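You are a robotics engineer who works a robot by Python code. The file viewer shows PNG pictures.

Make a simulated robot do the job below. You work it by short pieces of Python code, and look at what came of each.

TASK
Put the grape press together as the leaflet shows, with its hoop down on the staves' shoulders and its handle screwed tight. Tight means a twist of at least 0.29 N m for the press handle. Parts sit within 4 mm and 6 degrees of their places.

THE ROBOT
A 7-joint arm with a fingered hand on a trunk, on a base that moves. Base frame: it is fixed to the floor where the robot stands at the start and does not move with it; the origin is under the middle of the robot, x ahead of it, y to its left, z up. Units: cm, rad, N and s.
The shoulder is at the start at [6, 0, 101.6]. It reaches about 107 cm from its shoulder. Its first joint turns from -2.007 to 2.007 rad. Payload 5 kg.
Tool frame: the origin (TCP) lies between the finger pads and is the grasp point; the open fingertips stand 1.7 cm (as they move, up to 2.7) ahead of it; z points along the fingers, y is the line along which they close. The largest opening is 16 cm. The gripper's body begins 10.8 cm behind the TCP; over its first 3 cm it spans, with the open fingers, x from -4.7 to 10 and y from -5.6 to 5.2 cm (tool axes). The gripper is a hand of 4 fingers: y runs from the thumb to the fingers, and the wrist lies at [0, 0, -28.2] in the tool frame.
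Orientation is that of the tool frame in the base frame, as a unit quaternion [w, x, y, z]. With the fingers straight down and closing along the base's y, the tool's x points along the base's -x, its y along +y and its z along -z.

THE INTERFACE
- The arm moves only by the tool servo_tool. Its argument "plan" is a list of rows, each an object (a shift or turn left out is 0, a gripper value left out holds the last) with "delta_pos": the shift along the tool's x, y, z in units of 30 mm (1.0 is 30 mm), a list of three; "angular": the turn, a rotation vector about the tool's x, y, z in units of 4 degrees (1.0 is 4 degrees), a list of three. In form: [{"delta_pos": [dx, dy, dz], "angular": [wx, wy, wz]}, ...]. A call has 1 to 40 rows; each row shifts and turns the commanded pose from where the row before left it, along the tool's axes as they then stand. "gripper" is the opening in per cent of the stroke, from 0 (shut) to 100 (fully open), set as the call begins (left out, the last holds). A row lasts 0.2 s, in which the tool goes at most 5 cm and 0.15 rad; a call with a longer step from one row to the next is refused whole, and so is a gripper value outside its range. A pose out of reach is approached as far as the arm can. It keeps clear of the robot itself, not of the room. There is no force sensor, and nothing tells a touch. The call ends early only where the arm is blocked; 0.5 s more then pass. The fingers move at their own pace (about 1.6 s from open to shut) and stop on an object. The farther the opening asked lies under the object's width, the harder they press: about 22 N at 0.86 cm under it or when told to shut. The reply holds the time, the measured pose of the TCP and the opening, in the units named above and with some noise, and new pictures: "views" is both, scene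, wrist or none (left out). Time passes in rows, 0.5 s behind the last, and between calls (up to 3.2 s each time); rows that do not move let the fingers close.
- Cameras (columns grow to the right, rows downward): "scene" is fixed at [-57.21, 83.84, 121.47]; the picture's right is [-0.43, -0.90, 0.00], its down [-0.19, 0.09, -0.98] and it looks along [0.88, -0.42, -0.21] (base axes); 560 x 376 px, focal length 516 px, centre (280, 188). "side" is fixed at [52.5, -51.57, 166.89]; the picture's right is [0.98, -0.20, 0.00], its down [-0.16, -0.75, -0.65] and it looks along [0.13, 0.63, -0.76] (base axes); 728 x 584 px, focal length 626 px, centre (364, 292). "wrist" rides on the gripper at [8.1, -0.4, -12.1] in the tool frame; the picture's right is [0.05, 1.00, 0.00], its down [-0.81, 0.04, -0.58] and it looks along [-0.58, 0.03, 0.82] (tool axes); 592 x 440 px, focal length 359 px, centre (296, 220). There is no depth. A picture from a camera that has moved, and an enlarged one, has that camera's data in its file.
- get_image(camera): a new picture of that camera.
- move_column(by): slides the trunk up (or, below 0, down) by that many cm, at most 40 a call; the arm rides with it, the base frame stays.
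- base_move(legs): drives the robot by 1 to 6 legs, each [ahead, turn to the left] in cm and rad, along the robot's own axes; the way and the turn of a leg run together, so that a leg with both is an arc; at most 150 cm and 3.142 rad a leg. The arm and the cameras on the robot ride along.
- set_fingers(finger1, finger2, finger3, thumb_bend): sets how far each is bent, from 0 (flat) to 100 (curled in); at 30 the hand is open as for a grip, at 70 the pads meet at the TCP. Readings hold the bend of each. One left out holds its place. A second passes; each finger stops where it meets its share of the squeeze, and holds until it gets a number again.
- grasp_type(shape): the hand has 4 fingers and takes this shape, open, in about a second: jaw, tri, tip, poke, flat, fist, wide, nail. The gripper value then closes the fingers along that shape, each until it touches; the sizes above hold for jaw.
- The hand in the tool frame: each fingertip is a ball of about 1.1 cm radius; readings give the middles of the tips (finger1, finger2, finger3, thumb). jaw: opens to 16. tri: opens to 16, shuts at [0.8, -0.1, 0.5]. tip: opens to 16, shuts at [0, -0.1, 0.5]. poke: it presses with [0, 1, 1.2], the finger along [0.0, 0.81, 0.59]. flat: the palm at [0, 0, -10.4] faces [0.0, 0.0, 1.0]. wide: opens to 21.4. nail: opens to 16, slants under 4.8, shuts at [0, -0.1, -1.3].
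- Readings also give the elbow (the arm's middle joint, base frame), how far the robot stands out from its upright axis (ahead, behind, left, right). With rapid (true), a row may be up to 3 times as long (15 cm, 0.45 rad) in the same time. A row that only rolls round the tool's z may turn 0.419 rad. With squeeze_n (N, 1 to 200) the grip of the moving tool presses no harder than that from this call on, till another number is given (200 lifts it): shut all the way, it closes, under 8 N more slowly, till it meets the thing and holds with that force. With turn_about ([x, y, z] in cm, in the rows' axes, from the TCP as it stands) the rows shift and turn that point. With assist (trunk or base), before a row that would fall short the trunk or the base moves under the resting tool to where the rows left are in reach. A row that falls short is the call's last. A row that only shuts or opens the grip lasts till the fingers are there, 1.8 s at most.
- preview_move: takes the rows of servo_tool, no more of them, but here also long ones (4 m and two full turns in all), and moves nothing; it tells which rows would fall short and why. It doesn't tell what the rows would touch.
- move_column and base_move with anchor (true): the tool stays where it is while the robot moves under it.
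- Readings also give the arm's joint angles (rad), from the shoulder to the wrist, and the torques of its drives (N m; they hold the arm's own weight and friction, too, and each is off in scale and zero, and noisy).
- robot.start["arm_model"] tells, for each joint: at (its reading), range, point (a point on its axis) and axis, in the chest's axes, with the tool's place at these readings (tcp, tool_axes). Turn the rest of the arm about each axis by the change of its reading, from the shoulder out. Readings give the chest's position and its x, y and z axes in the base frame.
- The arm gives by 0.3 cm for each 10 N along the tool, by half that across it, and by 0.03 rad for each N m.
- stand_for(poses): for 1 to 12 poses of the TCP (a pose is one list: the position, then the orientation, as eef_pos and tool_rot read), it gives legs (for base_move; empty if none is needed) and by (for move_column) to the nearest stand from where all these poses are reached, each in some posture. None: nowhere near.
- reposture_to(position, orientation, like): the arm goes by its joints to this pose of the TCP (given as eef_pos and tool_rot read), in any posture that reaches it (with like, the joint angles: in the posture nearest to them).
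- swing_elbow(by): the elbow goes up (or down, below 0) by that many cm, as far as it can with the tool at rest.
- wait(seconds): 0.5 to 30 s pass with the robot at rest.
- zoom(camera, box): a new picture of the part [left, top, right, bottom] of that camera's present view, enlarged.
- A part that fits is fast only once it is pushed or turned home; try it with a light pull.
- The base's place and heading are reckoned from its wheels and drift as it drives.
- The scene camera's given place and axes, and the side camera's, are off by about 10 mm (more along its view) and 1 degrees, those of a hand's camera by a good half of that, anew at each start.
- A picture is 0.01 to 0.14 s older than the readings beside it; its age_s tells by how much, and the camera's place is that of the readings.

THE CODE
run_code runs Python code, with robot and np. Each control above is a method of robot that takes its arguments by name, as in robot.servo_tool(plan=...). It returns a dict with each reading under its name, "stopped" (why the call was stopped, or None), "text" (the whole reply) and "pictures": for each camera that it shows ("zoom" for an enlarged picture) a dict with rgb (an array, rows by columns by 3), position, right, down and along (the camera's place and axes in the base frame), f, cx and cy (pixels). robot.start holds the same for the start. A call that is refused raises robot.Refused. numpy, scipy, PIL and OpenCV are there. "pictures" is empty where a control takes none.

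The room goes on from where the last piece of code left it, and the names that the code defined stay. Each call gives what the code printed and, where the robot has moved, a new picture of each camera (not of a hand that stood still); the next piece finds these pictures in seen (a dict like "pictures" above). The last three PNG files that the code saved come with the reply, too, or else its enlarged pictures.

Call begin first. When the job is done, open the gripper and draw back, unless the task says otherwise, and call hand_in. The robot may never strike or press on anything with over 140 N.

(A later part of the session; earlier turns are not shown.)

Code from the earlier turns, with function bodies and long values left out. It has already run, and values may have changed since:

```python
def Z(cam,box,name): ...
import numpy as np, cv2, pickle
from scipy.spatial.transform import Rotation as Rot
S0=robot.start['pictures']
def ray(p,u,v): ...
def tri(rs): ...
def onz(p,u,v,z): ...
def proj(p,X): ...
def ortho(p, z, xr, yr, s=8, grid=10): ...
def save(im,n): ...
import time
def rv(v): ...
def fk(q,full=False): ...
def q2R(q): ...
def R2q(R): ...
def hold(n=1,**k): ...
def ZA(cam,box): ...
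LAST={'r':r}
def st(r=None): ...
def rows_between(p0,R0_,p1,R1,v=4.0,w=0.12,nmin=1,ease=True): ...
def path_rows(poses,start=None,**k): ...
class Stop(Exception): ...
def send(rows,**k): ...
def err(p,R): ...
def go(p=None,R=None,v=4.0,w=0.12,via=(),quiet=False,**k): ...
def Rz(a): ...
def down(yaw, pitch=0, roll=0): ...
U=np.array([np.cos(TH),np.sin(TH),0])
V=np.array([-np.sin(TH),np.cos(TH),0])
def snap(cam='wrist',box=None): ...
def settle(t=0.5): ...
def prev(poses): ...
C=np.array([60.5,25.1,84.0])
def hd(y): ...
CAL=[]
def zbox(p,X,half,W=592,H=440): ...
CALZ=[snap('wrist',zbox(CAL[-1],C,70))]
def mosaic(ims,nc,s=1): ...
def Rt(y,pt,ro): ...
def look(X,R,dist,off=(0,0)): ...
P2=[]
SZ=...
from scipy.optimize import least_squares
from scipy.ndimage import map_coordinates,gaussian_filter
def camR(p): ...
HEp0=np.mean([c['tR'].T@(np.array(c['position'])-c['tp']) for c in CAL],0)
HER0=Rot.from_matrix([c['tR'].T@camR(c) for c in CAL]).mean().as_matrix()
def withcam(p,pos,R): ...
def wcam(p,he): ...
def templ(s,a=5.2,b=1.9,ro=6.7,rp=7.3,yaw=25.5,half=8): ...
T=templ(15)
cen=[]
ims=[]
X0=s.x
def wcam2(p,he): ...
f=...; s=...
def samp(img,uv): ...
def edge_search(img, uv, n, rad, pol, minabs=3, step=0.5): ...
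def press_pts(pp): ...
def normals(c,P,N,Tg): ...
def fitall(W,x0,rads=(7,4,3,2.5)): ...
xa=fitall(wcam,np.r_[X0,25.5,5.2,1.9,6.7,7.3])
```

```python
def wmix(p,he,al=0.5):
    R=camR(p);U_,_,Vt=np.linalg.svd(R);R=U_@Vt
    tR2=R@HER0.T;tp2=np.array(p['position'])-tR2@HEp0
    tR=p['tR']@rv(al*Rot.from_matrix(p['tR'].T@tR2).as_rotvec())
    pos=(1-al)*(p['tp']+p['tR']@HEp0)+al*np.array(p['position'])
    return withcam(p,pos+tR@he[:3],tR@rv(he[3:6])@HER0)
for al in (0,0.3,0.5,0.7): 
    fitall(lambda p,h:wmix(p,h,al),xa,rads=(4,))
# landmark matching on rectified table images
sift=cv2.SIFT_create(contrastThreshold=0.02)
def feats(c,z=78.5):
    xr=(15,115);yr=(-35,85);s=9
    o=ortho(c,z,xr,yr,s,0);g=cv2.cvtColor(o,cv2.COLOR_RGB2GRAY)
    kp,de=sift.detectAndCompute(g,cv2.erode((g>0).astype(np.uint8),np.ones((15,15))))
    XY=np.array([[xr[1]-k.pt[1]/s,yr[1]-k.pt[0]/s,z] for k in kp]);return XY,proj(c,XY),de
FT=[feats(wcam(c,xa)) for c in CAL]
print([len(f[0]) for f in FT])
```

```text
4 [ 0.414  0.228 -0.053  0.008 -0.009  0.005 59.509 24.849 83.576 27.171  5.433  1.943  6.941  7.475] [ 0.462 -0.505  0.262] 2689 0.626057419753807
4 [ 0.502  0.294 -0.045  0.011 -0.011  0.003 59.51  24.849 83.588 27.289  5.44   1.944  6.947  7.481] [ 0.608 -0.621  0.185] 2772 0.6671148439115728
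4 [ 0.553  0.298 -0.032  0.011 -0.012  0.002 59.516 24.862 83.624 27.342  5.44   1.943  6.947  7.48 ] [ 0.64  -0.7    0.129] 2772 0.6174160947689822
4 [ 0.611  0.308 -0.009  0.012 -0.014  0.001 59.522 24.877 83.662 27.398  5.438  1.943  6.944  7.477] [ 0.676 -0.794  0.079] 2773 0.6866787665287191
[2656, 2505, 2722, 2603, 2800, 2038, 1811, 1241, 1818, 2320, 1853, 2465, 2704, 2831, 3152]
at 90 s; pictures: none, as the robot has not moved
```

```python
import scipy.sparse as sp
t0=time.time()
bf=cv2.BFMatcher()
cams=[wmix(c,xa,0.3) for c in CAL]
def rays(c,uv):
    d=np.c_[(uv[:,0]-c['cx'])/c['f'],(uv[:,1]-c['cy'])/c['f'],np.ones(len(uv))]@camR(c).T
    return d/np.linalg.norm(d,axis=1)[:,None]
def tri2(c1,u1,c2,u2):
    d1,d2=rays(c1,u1),rays(c2,u2);o1,o2=np.array(c1['position']),np.array(c2['position']);w=o1-o2
    b=(d1*d2).sum(1);d=d1@w;e=d2@w;den=1-b*b+1e-12;s=(b*e-d)/den;t=(e-b*d)/den
    A=o1+d1*s[:,None];B=o2+d2*t[:,None];return (A+B)/2,np.linalg.norm(A-B,axis=1)
par={}
def find(a):
    while par.setdefault(a,a)!=a: a=par[a]
    return a
for i in range(len(CAL)):
    for j in range(i):
        ms=[m for m,n in bf.knnMatch(FT[i][2],FT[j][2],k=2) if m.distance<0.7*n.distance]
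        if not ms: continue
        a=np.array([m.queryIdx for m in ms]);b=np.array([m.trainIdx for m in ms])
        X,d=tri2(cams[i],FT[i][1][a],cams[j],FT[j][1][b])
        ok=(d<0.35)&(X[:,2]>76)&(X[:,2]<108)&(np.hypot(X[:,0]-59.5,X[:,1]-24.9)>13)&(X@U>44)&((X[:,2]<80)|((X@U>78)&(X@V>0)))
        for p_,q_ in zip(a[ok],b[ok]): par[find((i,p_))]=find((j,q_))
tr={}
for k in list(par): tr.setdefault(find(k),[]).append(k)
tracks=[t for t in tr.values() if len(t)>=4 and len({i for i,_ in t})==len(t)]
LM=[];good=[]
for t in tracks:
    X,d=tri([ray(cams[i],*FT[i][1][k]) for i,k in t])
    if max(d)<0.35: LM.append(X);good.append(t)
LM=np.array(LM);print(len(LM),time.time()-t0,np.percentile(LM[:,2],[5,25,50,75,95]))
oi=np.array([i for t in good for i,k in t]);ol=np.array([n for n,t in enumerate(good) for _ in t]);ouv=np.array([FT[i][1][k] for t in good for i,k in t])
def pert(c,d): 
    return withcam(c,np.array(c['position'])+d[:3],rv(d[3:6])@camR(c))
NC=len(CAL)
P,N,Tg=press_pts(np.r_[xa[6:14],0,0]);eobs=[]
for c in CALZ:
    uv,n=normals(wmix(c,xa,0),P,N,Tg);m,ok,g=edge_search(gaussian_filter(c['rgb'][...,0].astype(float),0.7),uv,n,4,1,6);eobs.append((m[ok],n[ok],ok))
def fBA(x,al=0.5):
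    he=x[:6];P=press_pts(np.r_[x[6:14],0,0])[0];D=x[14:14+6*NC].reshape(NC,6);L=x[14+6*NC:].reshape(-1,3)
    r1=np.zeros((len(oi),2));r2=[]
    for i in range(NC):
        c=pert(wmix(CAL[i],he,al),D[i]);k=oi==i;r1[k]=proj(c,L[ol[k]])-ouv[k]
        cz=withcam(CALZ[i],c['position'],camR(c));m,n,ok=eobs[i];r2.append(((proj(cz,P[ok])-m)*n).sum(1))
    return np.r_[r1.ravel()/0.5,np.concatenate(r2)/0.7,(D/np.r_[[0.05]*3,[0.001]*3]).ravel()*0.5,he[:3]/0.7,he[3:]/0.012]
x=np.r_[xa,np.zeros(6*NC),LM.ravel()]
nr=len(fBA(x));Sp=sp.lil_matrix((nr,len(x)),dtype=int);Sp[:,:14]=1
row=0
for i,l in zip(oi,ol): Sp[row:row+2,14+6*i:20+6*i]=1;Sp[row:row+2,14+6*NC+3*l:17+6*NC+3*l]=1;row+=2
for i in range(NC): n=len(eobs[i][0]);Sp[row:row+n,14+6*i:20+6*i]=1;row+=n
for k in range(6*NC): Sp[row+k,14+k]=1
from scipy.optimize._numdiff import approx_derivative,group_columns
Sp=Sp.tocsr();grp=group_columns(Sp)
from scipy.sparse.linalg import spsolve
for it in range(12):
    r_=fBA(x);J=approx_derivative(fBA,x,method='2-point',abs_step=1e-5,sparsity=(Sp,grp),f0=r_)
    w=1/np.sqrt(1+r_**2);w[row:]=1;Wm=sp.diags(w)
    dx=spsolve((J.T@Wm@J+1e-6*sp.eye(len(x))).tocsc(),-J.T@(w*r_));x=x+dx
print(x[:14],np.degrees(x[3:6]),np.median(abs(r_[:2*len(oi)]))*.5,np.median(abs(r_[2*len(oi):row]))*.7,time.time()-t0)
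D=x[14:14+6*NC].reshape(NC,6);print(np.c_[D[:,:3],np.degrees(D[:,3:])])
XB=x;L=x[14+6*NC:].reshape(-1,3);print(np.histogram(L[:,2],np.arange(76,81,0.2)))
```

```text
1025 31.310520887374878 [77.981 78.081 78.406 79.574 90.264]
[ 0.21   0.166 -0.141  0.006 -0.005  0.006 59.514 24.859 83.725 27.03   5.413  1.935  6.916  7.445] [ 0.329 -0.295  0.367] 0.12317180196933464 0.2398521337287626 45.7777042388916
[[ 0.029 -0.08  -0.035  0.022  0.01   0.01 ]
 [-0.017  0.02  -0.024  0.057 -0.061 -0.006]
 [-0.116  0.003  0.019 -0.113 -0.038 -0.07 ]
 [ 0.004 -0.003 -0.038 -0.013  0.066  0.   ]
 [-0.003  0.044  0.024  0.044 -0.014  0.063]
 [-0.105  0.024  0.046 -0.038 -0.067  0.009]
 [-0.054  0.016  0.066 -0.033 -0.017  0.004]
 [-0.036  0.023 -0.056 -0.043 -0.036 -0.047]
 [ 0.052  0.002  0.002  0.038 -0.018  0.011]
 [-0.024  0.027 -0.092  0.003  0.012 -0.039]
 [ 0.029 -0.026 -0.037 -0.041 -0.072  0.125]
 [ 0.099 -0.028  0.047 -0.058  0.083 -0.051]
 [ 0.059 -0.038 -0.029  0.03   0.066 -0.019]
 [ 0.005  0.005  0.06  -0.04  -0.093 -0.033]
 [ 0.077  0.011  0.044 -0.04  -0.012  0.038]]
(array([  0,   0,   0,   0,   0,   0,   1,   0,   1,  10, 340, 148,  42,  21,  32,  39,  39,  97,   9,   8,   7,   2,   6,   5]), array([76. , 76.2, 76.4, 76.6, 76.8, 77. , 77.2, 77.4, 77.6, 77.8, 78. , 78.2, 78.4, 78.6, 78.8, 79. , 79.2, 79.4, 79.6, 79.8, 80. , 80.2, 80.4,
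       80.6, 80.8]))
at 90 s; pictures: none, as the robot has not moved
```

```python
HE=XB[:6].copy();PP=XB[6:14].copy();C=PP[:3].copy();YAW0=PP[3];ZT=78.1
FIX={'side':np.zeros(6),'scene':np.zeros(6)}
def ocam(p):
    R=camR(p);U_,_,Vt=np.linalg.svd(R);return withcam(p,np.array(p['position'],float),U_@Vt)
def cal(p):
    return wmix(p,HE,0.5) if p['cam']=='wrist' else pert(ocam(p),FIX[p['cam']])
def shot(cam='wrist',box=None): return cal(snap(cam,box))
SIZE={'wrist':(592,440),'side':(728,584),'scene':(560,376)}
BASEC={k:dict(S0[k],cam=k) for k in ('side','scene')}
def fullcam(cam):
    if cam!='wrist': return cal(BASEC[cam])
    p,R=st();return withcam({'f':358.8,'cx':296.,'cy':220.},p+R@(HEp0+HE[:3]),R@rv(HE[3:])@HER0)
def zoomat(cam,X,cm):
    c=fullcam(cam);W_,H_=SIZE[cam];d=(np.array(X)-c['position'])@c['along']
    half=min(max(cm*c['f']/d,H_/12),H_/2)
    return shot(cam,zbox(c,X,half,W_,H_))
lmdesc=np.array([FT[i][2][k] for t in good for i,k in t])
def reg(cam,imgs):
    X3=[];UV=[];CI=[]
    for n,c in enumerate(imgs):
        XY,uv,de=feats(cal(c))
        for m in bf.match(de,lmdesc):
            l=ol[m.trainIdx]
            if m.distance<230 and np.linalg.norm(proj(cal(c),L[l])-uv[m.queryIdx])<c['f']*0.03: X3.append(L[l]);UV.append(uv[m.queryIdx]);CI.append(n)
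    X3,UV,CI=map(np.array,(X3,UV,CI));print(len(X3))
    def f(d): return np.concatenate([((proj(pert(ocam(c),d),X3[CI==n])-UV[CI==n])*(600/c['f'])).ravel() for n,c in enumerate(imgs)])
    d=np.zeros(6)
    for fs in (3,1,0.3): s=least_squares(f,d,loss='cauchy',f_scale=fs,x_scale=[1,1,1,.01,.01,.01]);d=s.x
    print(cam,d[:3],np.degrees(d[3:]),np.median(abs(s.fun)),(abs(s.fun)<0.5).sum());return d,f
go([40,-15,115],down(-10))
SD=[snap('side',b) for b in ([100,110,400,350],[250,0,500,250],[330,180,630,420],[300,330,600,570])]
SC=[snap('scene',b) for b in ([40,130,240,270],[80,220,300,360],[220,170,420,290])]
dS,fS=reg('side',SD);dC,fC=reg('scene',SC)
```

```text
at [ 39.98 -14.8  114.99] err [-0.02  0.2  -0.01] [ 0.01  0.11 -0.33] q [ 0.7  -0.28 -0.18  2.53 -0.35  1.04 -2.06] w 21.35 cz 126.54
461
side [-0.181  0.908 -0.465] [ 0.107  0.33  -0.028] 0.19762577892320687 674
343
scene [ 0.309 -1.339 -0.661] [ 0.047  0.327 -0.093] 0.530918869534265 339
at 92 s; pictures: scene, wrist, side, 142_zoom.png, 143_zoom.png, 144_zoom.png
```

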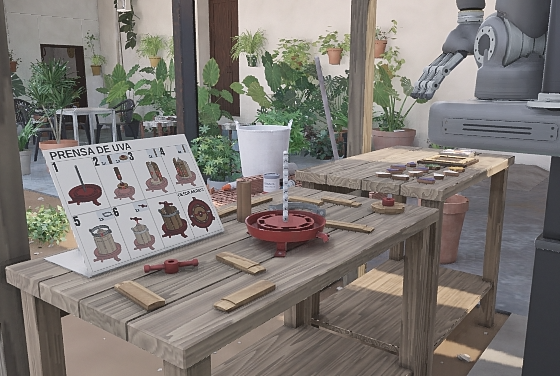

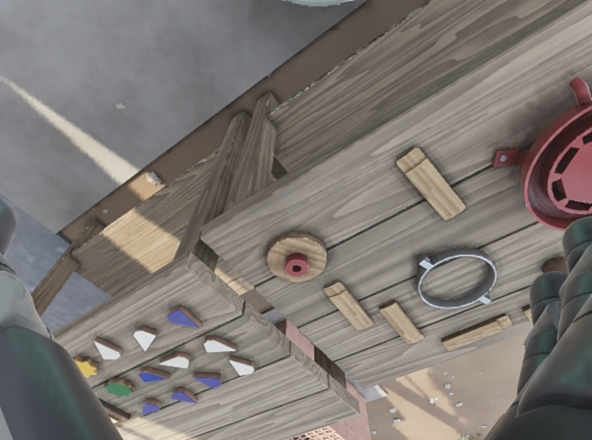

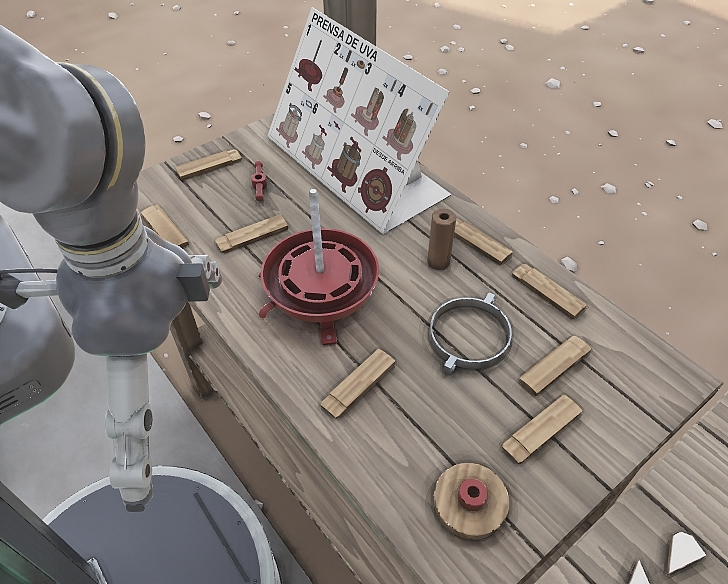

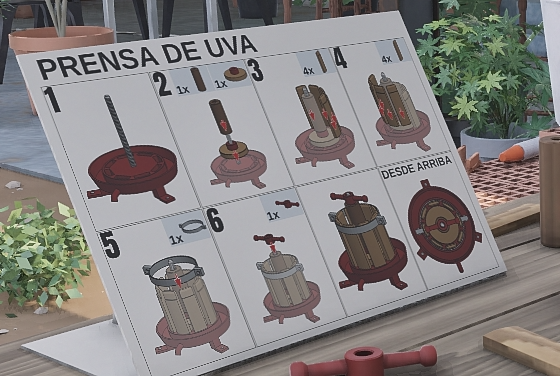

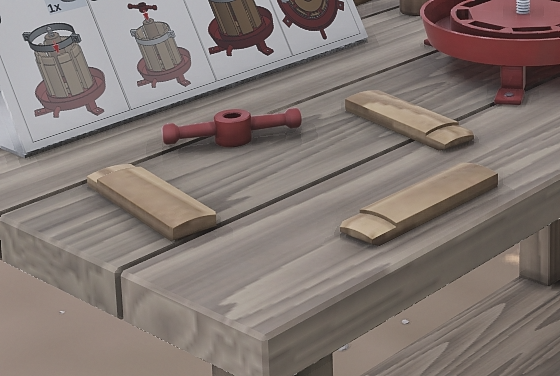

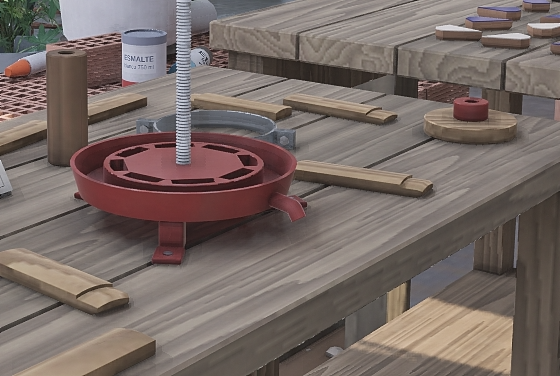

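```python
FIX['side']=dS;FIX['scene']=dC
def circ(c,r,ax=None,n=48):
    a=np.linspace(0,2*np.pi,n+1);P=np.c_[np.cos(a),np.sin(a),0*a]*r
    return np.array(c)+(P if ax is None else P@ax.T)
def draw(c,polys,col=(0,255,0),im=None,up=1):
    if im is None: im=cv2.resize(c['rgb'],None,fx=up,fy=up,interpolation=cv2.INTER_CUBIC) if up!=1 else c['rgb'].copy()
    for P in polys:
        uv=proj(c,np.atleast_2d(P))*up-0.5
        if len(uv)==1: cv2.circle(im,tuple(np.round(uv[0]*16).astype(int)),32,col,-1,cv2.LINE_AA,4)
        else: cv2.polylines(im,[np.round(uv*16).astype(np.int32)],False,col,1,cv2.LINE_AA,4)
    return im
SA,SB,SRO,SRP=PP[4:8]
def sock(k,dz=0):
    h=hd(YAW0+45*k);t=hd(YAW0+45*k+90)
    P=[h*SA-t*SB]+[h*np.sqrt(SRO**2-s**2)+t*s for s in np.linspace(-SB,SB,7)]+[h*SA+t*SB,h*SA-t*SB]
    return C+np.array(P)+[0,0,dz]
zs=snap('side',zbox(fullcam('side'),C+[0,0,0],49,728,584));zc=snap('scene',zbox(fullcam('scene'),C+[0,0,2],32,560,376))
P,N,Tg=press_pts(np.r_[PP,0,0])
for cam,z_,f0 in (('side',zs,fS),('scene',zc,fC)):
    for rad in (6,3,2):
        uv,n=normals(cal(z_),P,N,Tg);m,ok,g=edge_search(gaussian_filter(z_['rgb'][...,0].astype(float),0.7),uv,n,rad,1,6)
        f=lambda d:np.r_[f0(d),((proj(pert(ocam(z_),d),P[ok])-m[ok])*n[ok]).sum(1)*0.5]
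        s=least_squares(f,FIX[cam],loss='cauchy',f_scale=0.3,x_scale=[1,1,1,.01,.01,.01]);FIX[cam]=s.x
        print(cam,s.x[:3],np.degrees(s.x[3:]),ok.sum(),np.median(abs(s.fun[-ok.sum():]))*2,np.median(abs(f0(s.x))))
M=[sock(k) for k in range(8)]+[circ(C,SRP)]
im=draw(cal(zs),M);im=draw(cal(zs),[sock(k,-2) for k in (0,1,2,3)],(0,255,255),im);save(im,'a.png');save(draw(cal(zc),M,up=2),'b.png')
```

```text
side [-0.177  0.958 -0.367] [ 0.064  0.343 -0.035] 188 0.5171585071177327 0.20264887068013382
side [-0.173  0.96  -0.363] [ 0.062  0.345 -0.035] 185 0.5045190685899247 0.20274734877592754
side [-0.162  0.972 -0.348] [ 0.054  0.351 -0.034] 163 0.4074263862164768 0.20279792923711
scene [ 0.233 -1.347 -0.658] [ 0.07   0.304 -0.083] 192 0.267832223340417 0.5159570154658815
scene [ 0.235 -1.348 -0.651] [ 0.068  0.309 -0.082] 187 0.266388426185711 0.5164506810986613
scene [ 0.234 -1.349 -0.649] [ 0.069  0.309 -0.081] 186 0.27481189771600223 0.5170552395393078
at 92 s; pictures: a.png, b.png
```

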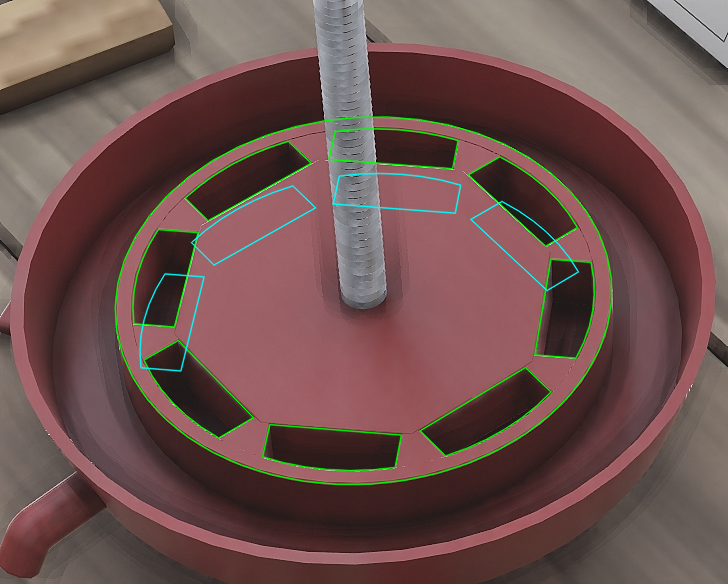

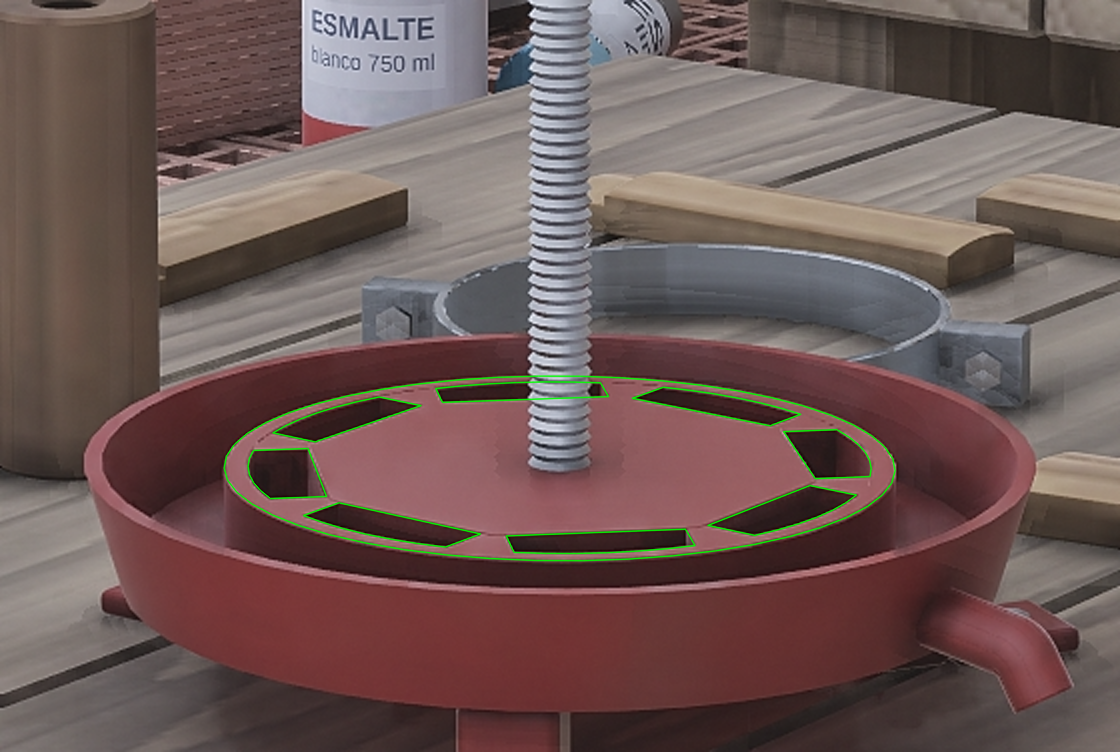

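```python
def gam(c,g=0.55):
    c=dict(c);c['rgb']=(255*(c['rgb']/255.)**g).astype(np.uint8);return c
c=gam(pert(cal(SZ[3]),D[10]))
im=draw(c,[sock(k) for k in (2,3)],up=2)
for dz,col in ((-1,(255,255,0)),(-1.5,(0,255,255)),(-2,(255,255,255)),(-2.5,(0,0,255))):
    im=draw(c,[p for k in (2,3) for p in sock(k,dz)],col,im,2)
save(im,'a.png')
ims=[]
c=zoomat('scene',[59.5,24.86,100],3);ims.append(draw(c,[circ(np.r_[C[:2],z],0.7) for z in (98,100,101,102)]))
c=zoomat('side',[59.5,24.86,100],3);ims.append(draw(c,[circ(np.r_[C[:2],z],0.7) for z in (98,100,101,102)]))
save(mosaic(ims,2),'b.png')
zD=zoomat('side',[62,2.5,79],8)
save(cv2.resize(ortho(zD,79.2,(53,72),(-6,11),50,1),None,fx=1,fy=1),'c.png')
```

```text
at 92 s; pictures: a.png, b.png, c.png
```

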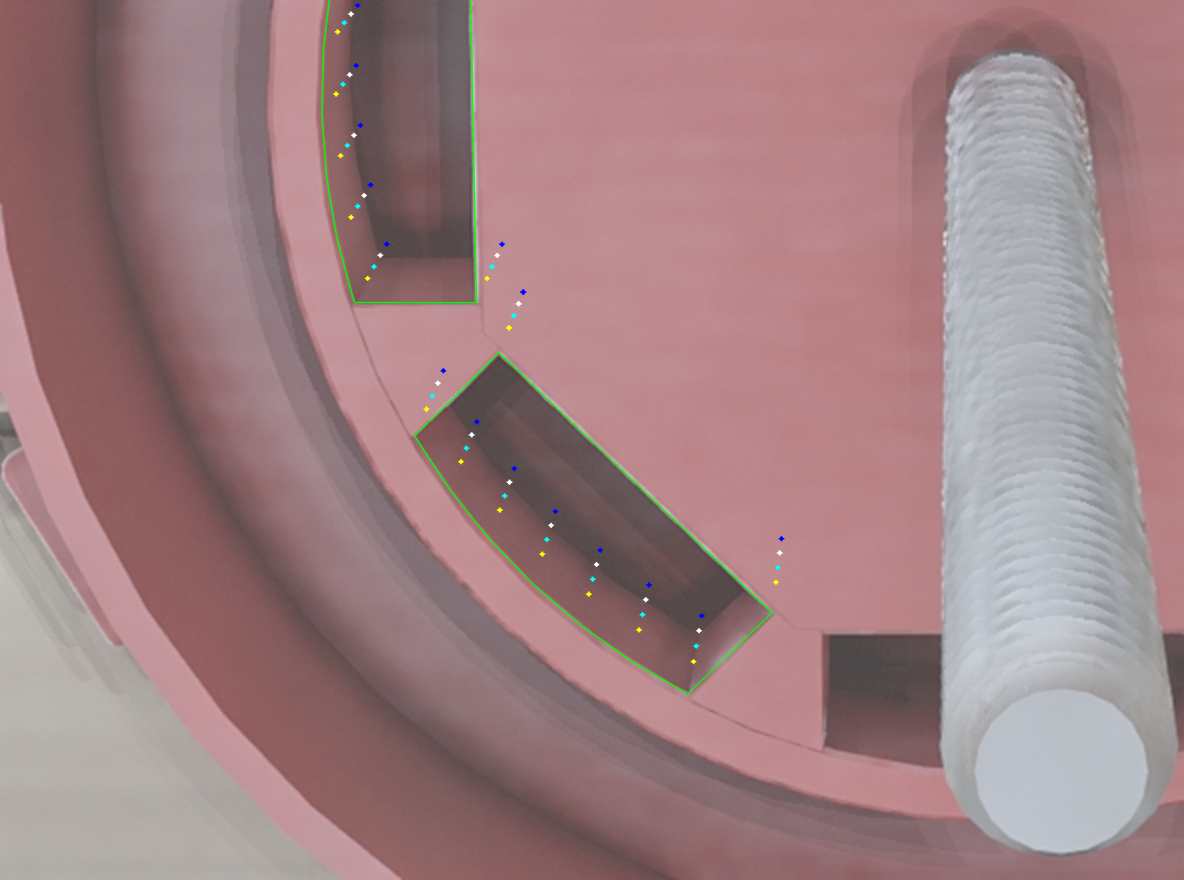

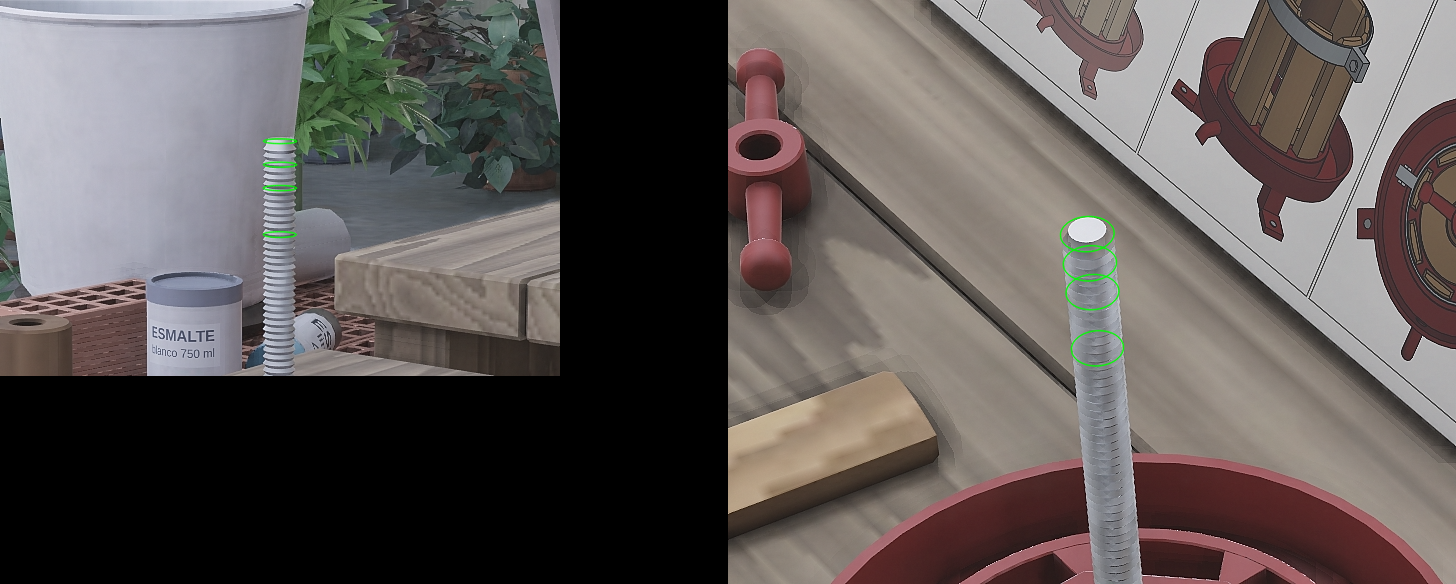

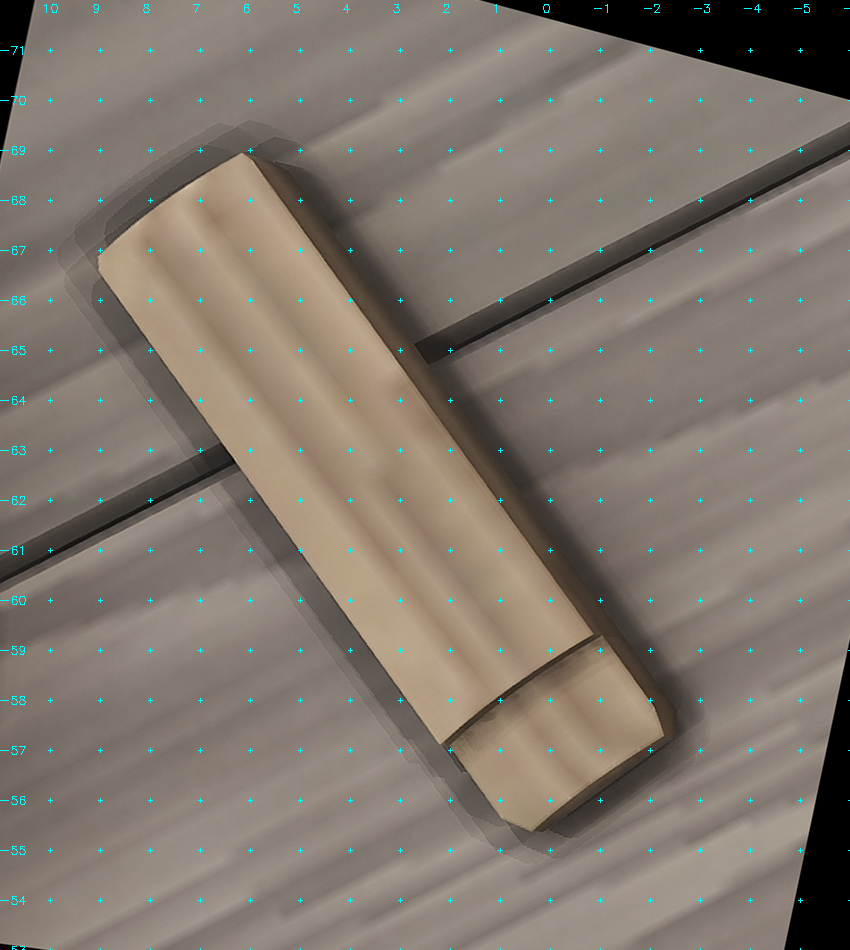

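```python
OB={'disc':[74.5,-19.5,80],'tube':[83,27.5,84.5],'hoop':[83,8,79],'handle':[51.5,57.5,79.5]}
ZZ={k:[zoomat('side',v,8),zoomat('scene',v,8)] for k,v in OB.items()}
save(mosaic([ZZ[k][0]['rgb'] for k in OB],2),'a.png');save(mosaic([ZZ[k][1]['rgb'] for k in OB],2),'b.png')
```

```text
at 92 s; pictures: a.png, b.png
```

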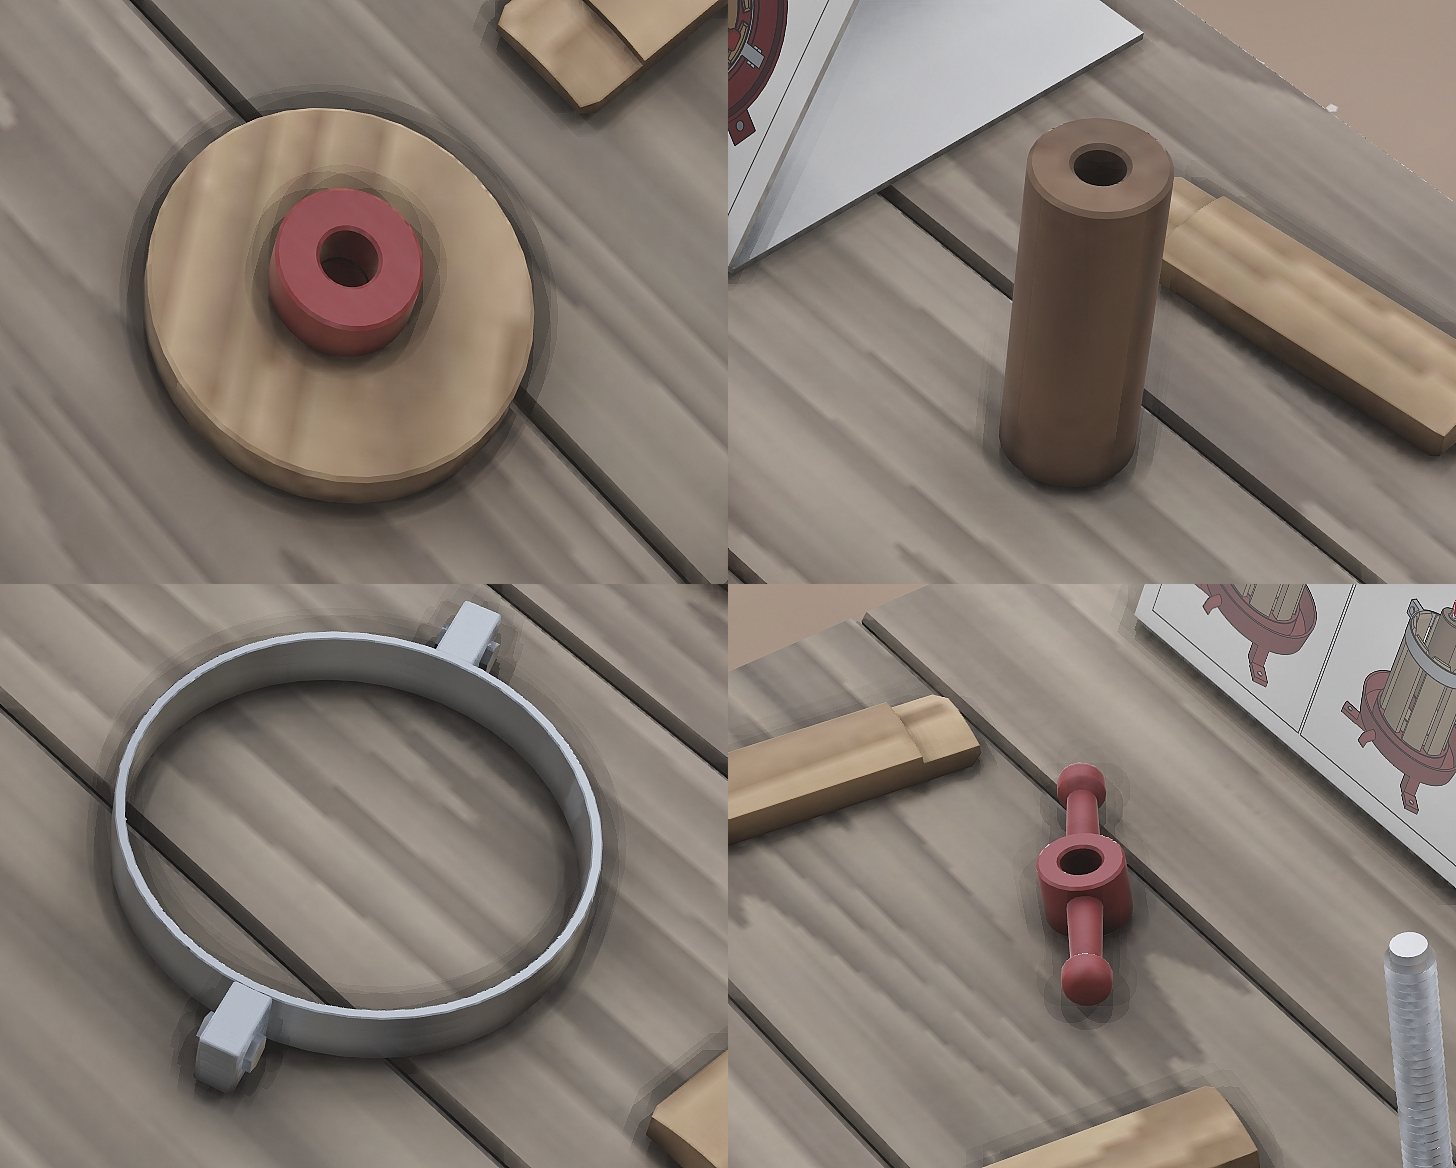

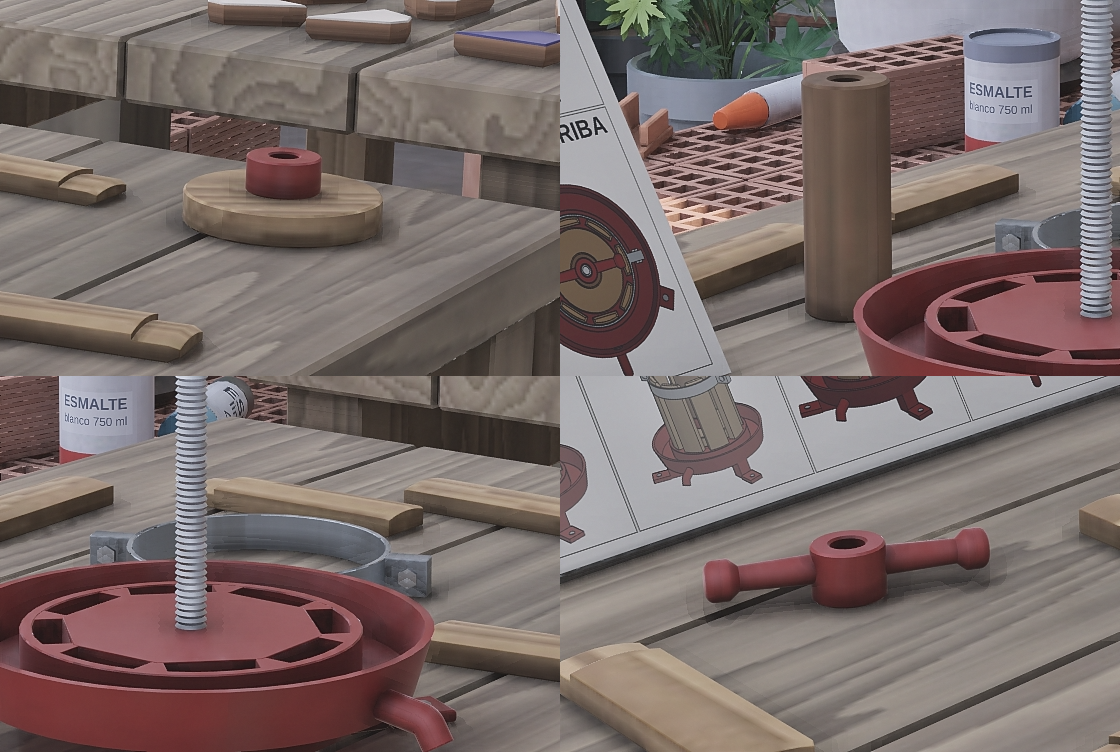

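```python
def T2(k,a,b):
    X,d=tri([ray(ZZ[k][0],*a),ray(ZZ[k][1],*b)]);return X,round(d[0],3)
def px2cm(c,X,n): return n*((np.array(X)-c['position'])@c['along'])/c['f']
X,d=T2('disc',(349,257),(283.5,155.5));print('hub top',X,d,'hub d',px2cm(ZZ['disc'][1],X,76),'disc d',px2cm(ZZ['disc'][1],X,200),'hole',px2cm(ZZ['disc'][0],X,57));DISC=X
X,d=T2('tube',(1101-728,164.5),(845.5-560,79));print('tube top',X,d,px2cm(ZZ['tube'][1],X,87),'hole',px2cm(ZZ['tube'][0],X,52));TUBE=X
X,d=T2('handle',(1080-728,860-584),(847-560,543-376));print('handle top',X,d,px2cm(ZZ['handle'][1],X,76),'hole',px2cm(ZZ['handle'][0],X,43));HAND=X
a=T2('handle',(1081-728,786-584),(722-560,580-376));b=T2('handle',(1087-728,980-584),(972-560,549-376));print(a,b,np.linalg.norm(a[0]-b[0]),px2cm(ZZ['handle'][0],X,50),px2cm(ZZ['handle'][0],X,32))
print('hoop ears',T2('hoop',(484,606-584),(92,535-376)),T2('hoop',(218,1050-584),(430,557-376)))
def fitcirc(c,pts,z):
    P=np.array([onz(c,u,v,z) for u,v in pts]);s=least_squares(lambda x:np.hypot(*(P[:,:2]-x[:2]).T)-x[2],[*P[:,:2].mean(0),3]);return s.x,s.fun
print(fitcirc(ZZ['hoop'][0],[(115,800-584),(330,632-584),(602,850-584),(380,1018-584),(540,966-584),(160,705-584)],80.1))
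ims=[]
for i in (0,1):
    ims.append(draw(ZZ['disc'][i],[circ(np.r_[DISC[:2],z],r_) for z,r_ in ((DISC[2],1.95),(79.9,1.95),(79.9,5.2),(78.1,5.2))]))
    ims.append(draw(ZZ['tube'][i],[circ(np.r_[TUBE[:2],z],r_) for z,r_ in ((TUBE[2],2.15),(78.1,2.15))]))
save(mosaic(ims,2),'a.png')
```

```text
hub top [ 73.914 -19.189  81.962] 0.01 hub d 4.088109970779443 disc d 10.758184133630113 hole 1.537998706823489
tube top [82.684 27.254 90.093] 0.016 4.29559667823523 hole 1.5444745021257589
handle top [51.177 57.227 80.508] 0.008 3.2263844847075154 hole 1.5325642534040136
(array([51.59 , 62.481, 79.617]), np.float64(0.049)) (array([50.775, 51.909, 79.513]), np.float64(0.016)) 10.603379592122312 1.7820514574465274 1.1405129327657775
hoop ears (array([89.266, 16.083, 80.053]), np.float64(0.035)) (array([76.871,  2.459, 80.196]), np.float64(0.032))
(array([83.101,  9.285,  6.89 ]), array([ 0.075,  0.034,  0.023,  0.007, -0.04 , -0.099]))
at 92 s; pictures: a.png
```

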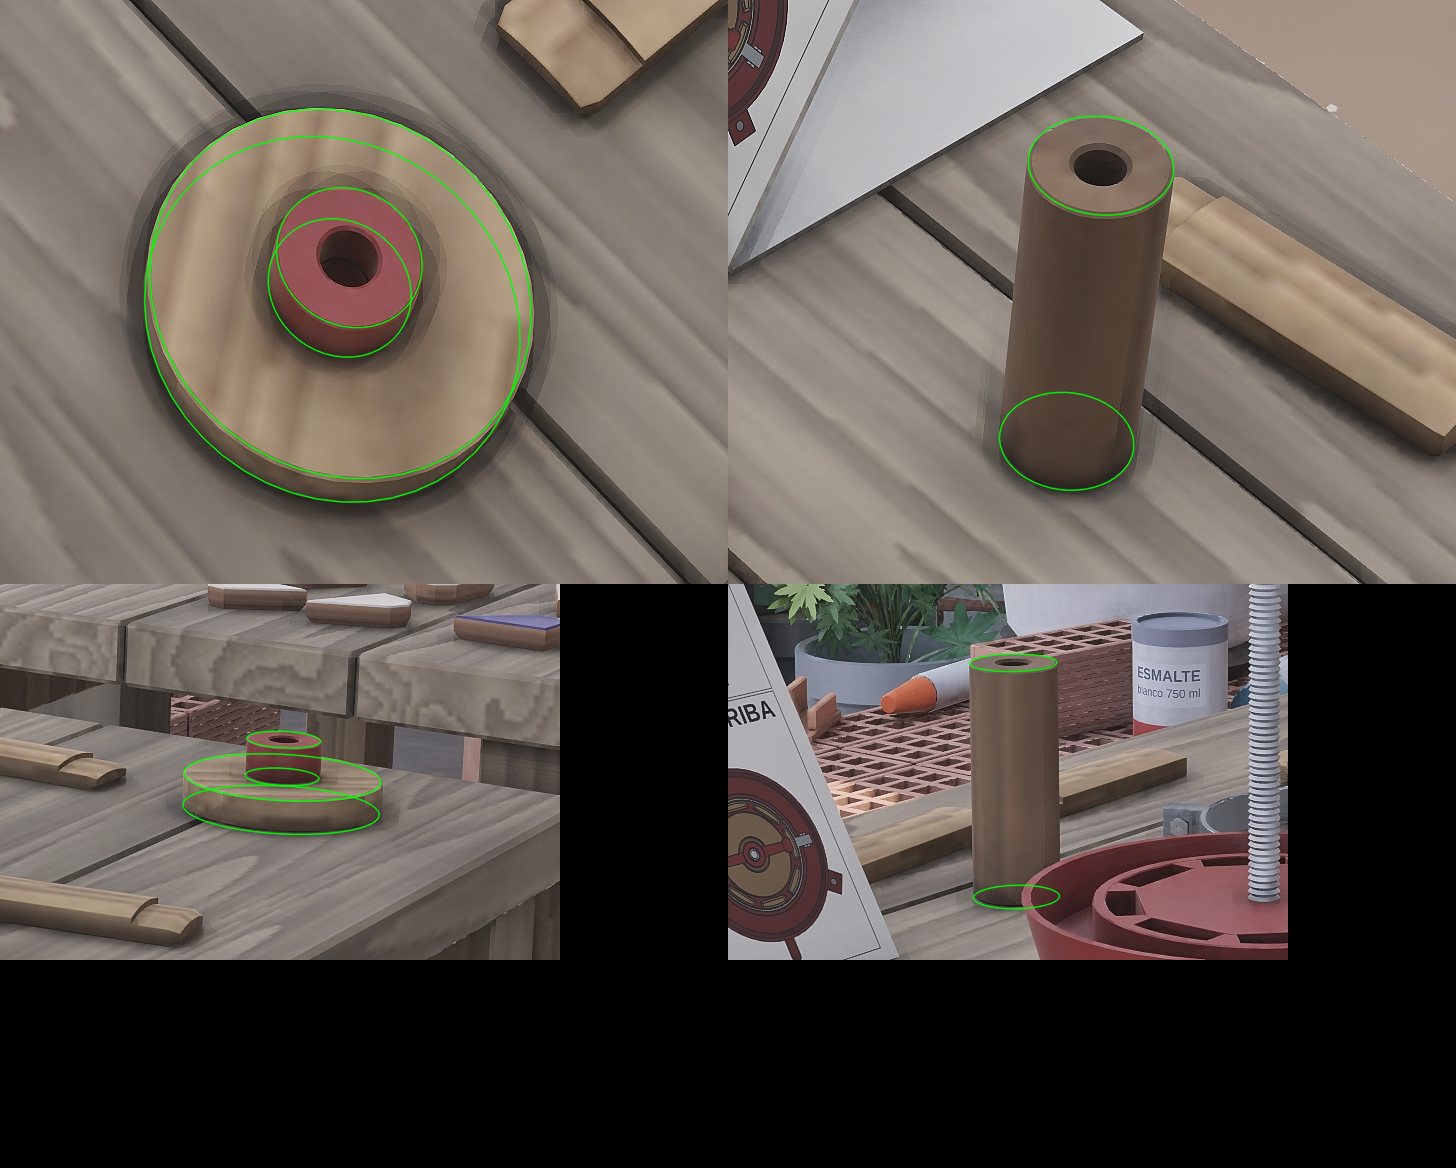

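```python
PINCH=np.array([0,-0.18,0.43])
def tcp_for(X,R,off=PINCH): return np.array(X,float)-R@off
def grip(g,n=1,**k):
    r=send([{'delta_pos':[0,0,0]}]*n,gripper=g,**k);return r
def shape(s):
    r=robot.grasp_type(shape=s);st(r);return r
def rel(dp=(0,0,0),dr=(0,0,0),about=None,v=1.0,w=0.05,nmin=1,**k):
    # relative move in base axes; dr in degrees
    p,R=st();Q=rv(np.radians(dr));a=p if about is None else np.array(about)
    return send(rows_between(p,R,a+Q@(p-a)+np.array(dp,float),Q@R,v=v,w=w,nmin=nmin),**k)
def tipsW():
    p,R=st();return p+np.array(LAST['r']['fingertips'])@R.T
Rd=down(-63,36)
pg=tcp_for([DISC[0],DISC[1],81.3],Rd)
pr=tcp_for([C[0],C[1],107],Rd);pl=tcp_for([C[0],C[1],87],Rd)
print(prev([([62,-12,100],down(-50,15)),(pg+[0,0,6],Rd),(pg,Rd),(pg+[0,0,26],Rd),(pr,Rd),(pl,Rd)])['text'])
shape('tip');grip(50)
go(pg+[0,0,5],Rd,via=[([62,-12,100],down(-50,15))]);settle()
print(tipsW())
save(mosaic([zoomat('side',pg+[0,0,3],12)['rgb'],zoomat('scene',pg+[0,0,3],12)['rgb']],2),'a.png')
```

```text
every row is in reach
fingertips at the last pose, as now bent (base frame): [[68.7, 33.4, 86.6], [69.8, 31.2, 88.4], [70.8, 29.0, 90.2], [48.5, 20.5, 88.7]]
at [ 74.14 -18.84  86.91] err [0.18  0.042 0.262] [ 0.25  0.04 -0.08] q [-0.09  1.12 -0.66  1.86 -0.28  0.12 -0.  ] w 7.94 cz 126.54
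[[ 83.753 -10.224  86.413]
 [ 78.787 -16.906  86.442]
 [ 86.008 -14.504  89.911]
 [ 69.474 -21.492  86.661]]
at 100 s; pictures: scene, wrist, side, a.png
```

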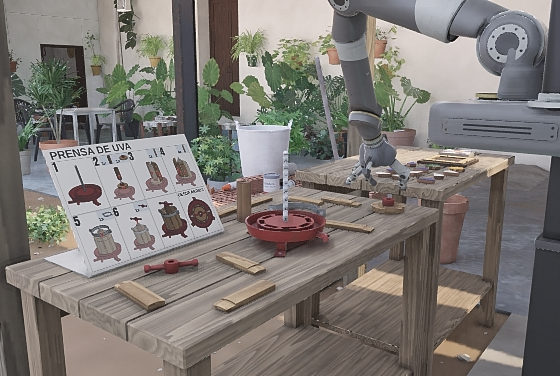

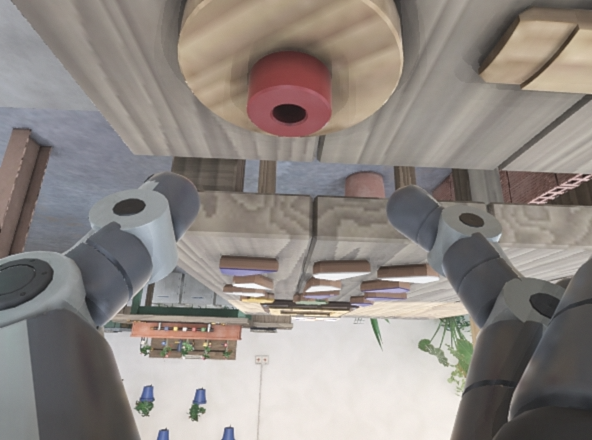

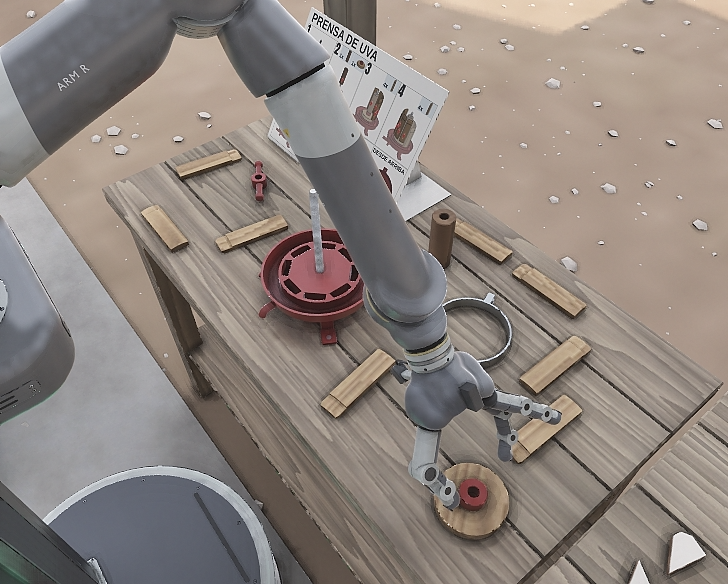

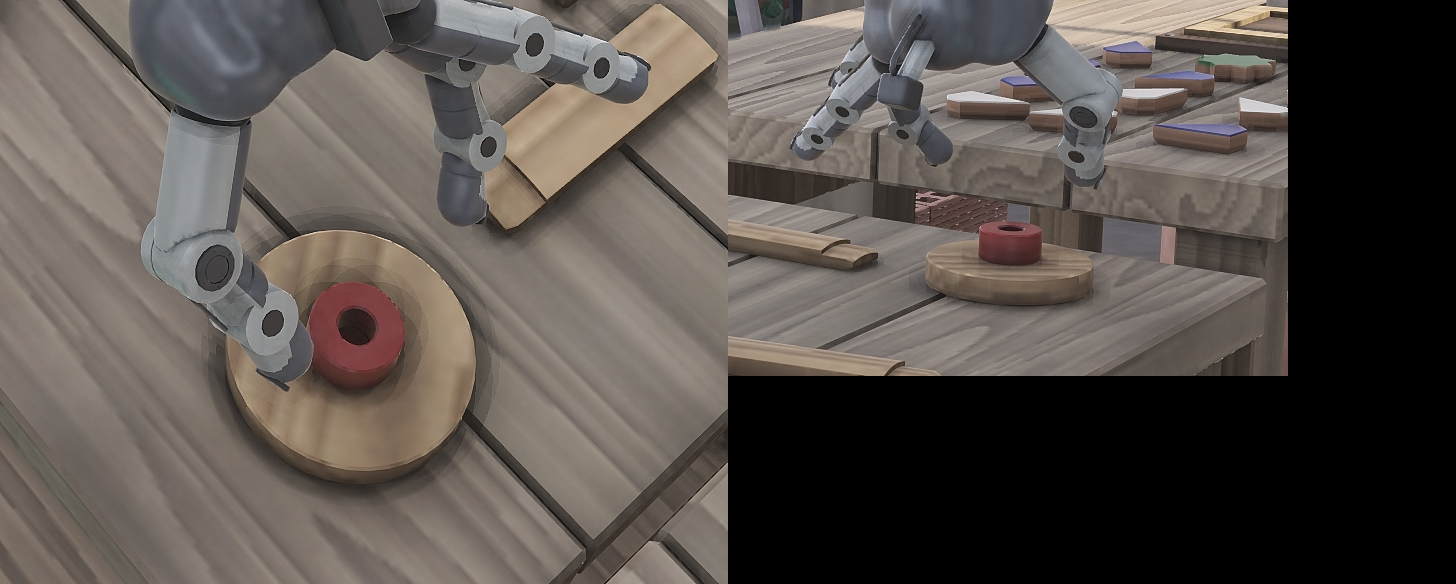

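```python
def ball(c,X,r=1.1):
    d=np.array(X)-c['position'];d/=np.linalg.norm(d);a=np.cross(d,[0,0,1]);a/=np.linalg.norm(a)
    return circ(X,r,np.c_[a,np.cross(d,a),d],24)
def views(X,cm=8,polys=(),name='a.png',tips=True,cams=('side','scene','wrist')):
    ims=[];cs=[]
    for cam in cams:
        c=zoomat(cam,X,cm);cs.append(c)
        im=draw(c,list(polys))
        if tips: im=draw(c,[ball(c,t) for t in tipsW()],(255,255,0),im)
        ims.append(cv2.resize(im,None,fx=480/im.shape[0],fy=480/im.shape[0],interpolation=cv2.INTER_CUBIC if im.shape[0]<480 else cv2.INTER_AREA))
    save(np.hstack(ims),name);return cs
go(pg,Rd,v=1.5);settle();print(err(pg,Rd))
grip(30);views(pg,6,name='a.png')
r=grip(0,squeeze_n=15);r=settle();print(r['width'],r['fingertips'],tipsW())
views(pg,6,name='b.png');
```

```text
at [ 73.94 -18.92  81.51] err [-0.02  -0.038 -0.138] [ 0.17 -0.04  0.03] q [-0.08  1.25 -0.64  1.8  -0.23  0.06  0.05] w 7.94 cz 126.54
(array([-0.02 , -0.048, -0.128]), array([ 0.167, -0.037,  0.034]))
7.36 [[2.96, 10.33, 0.08], [-0.03, 4.94, 0.75], [-2.97, 9.45, 0.52], [0.08, -4.79, 0.41]] [[ 82.073 -12.137  79.806]
 [ 78.559 -17.105  80.996]
 [ 83.587 -17.043  82.933]
 [ 69.772 -21.295  81.157]]
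at 104 s; pictures: scene, wrist, side, a.png, b.png
```

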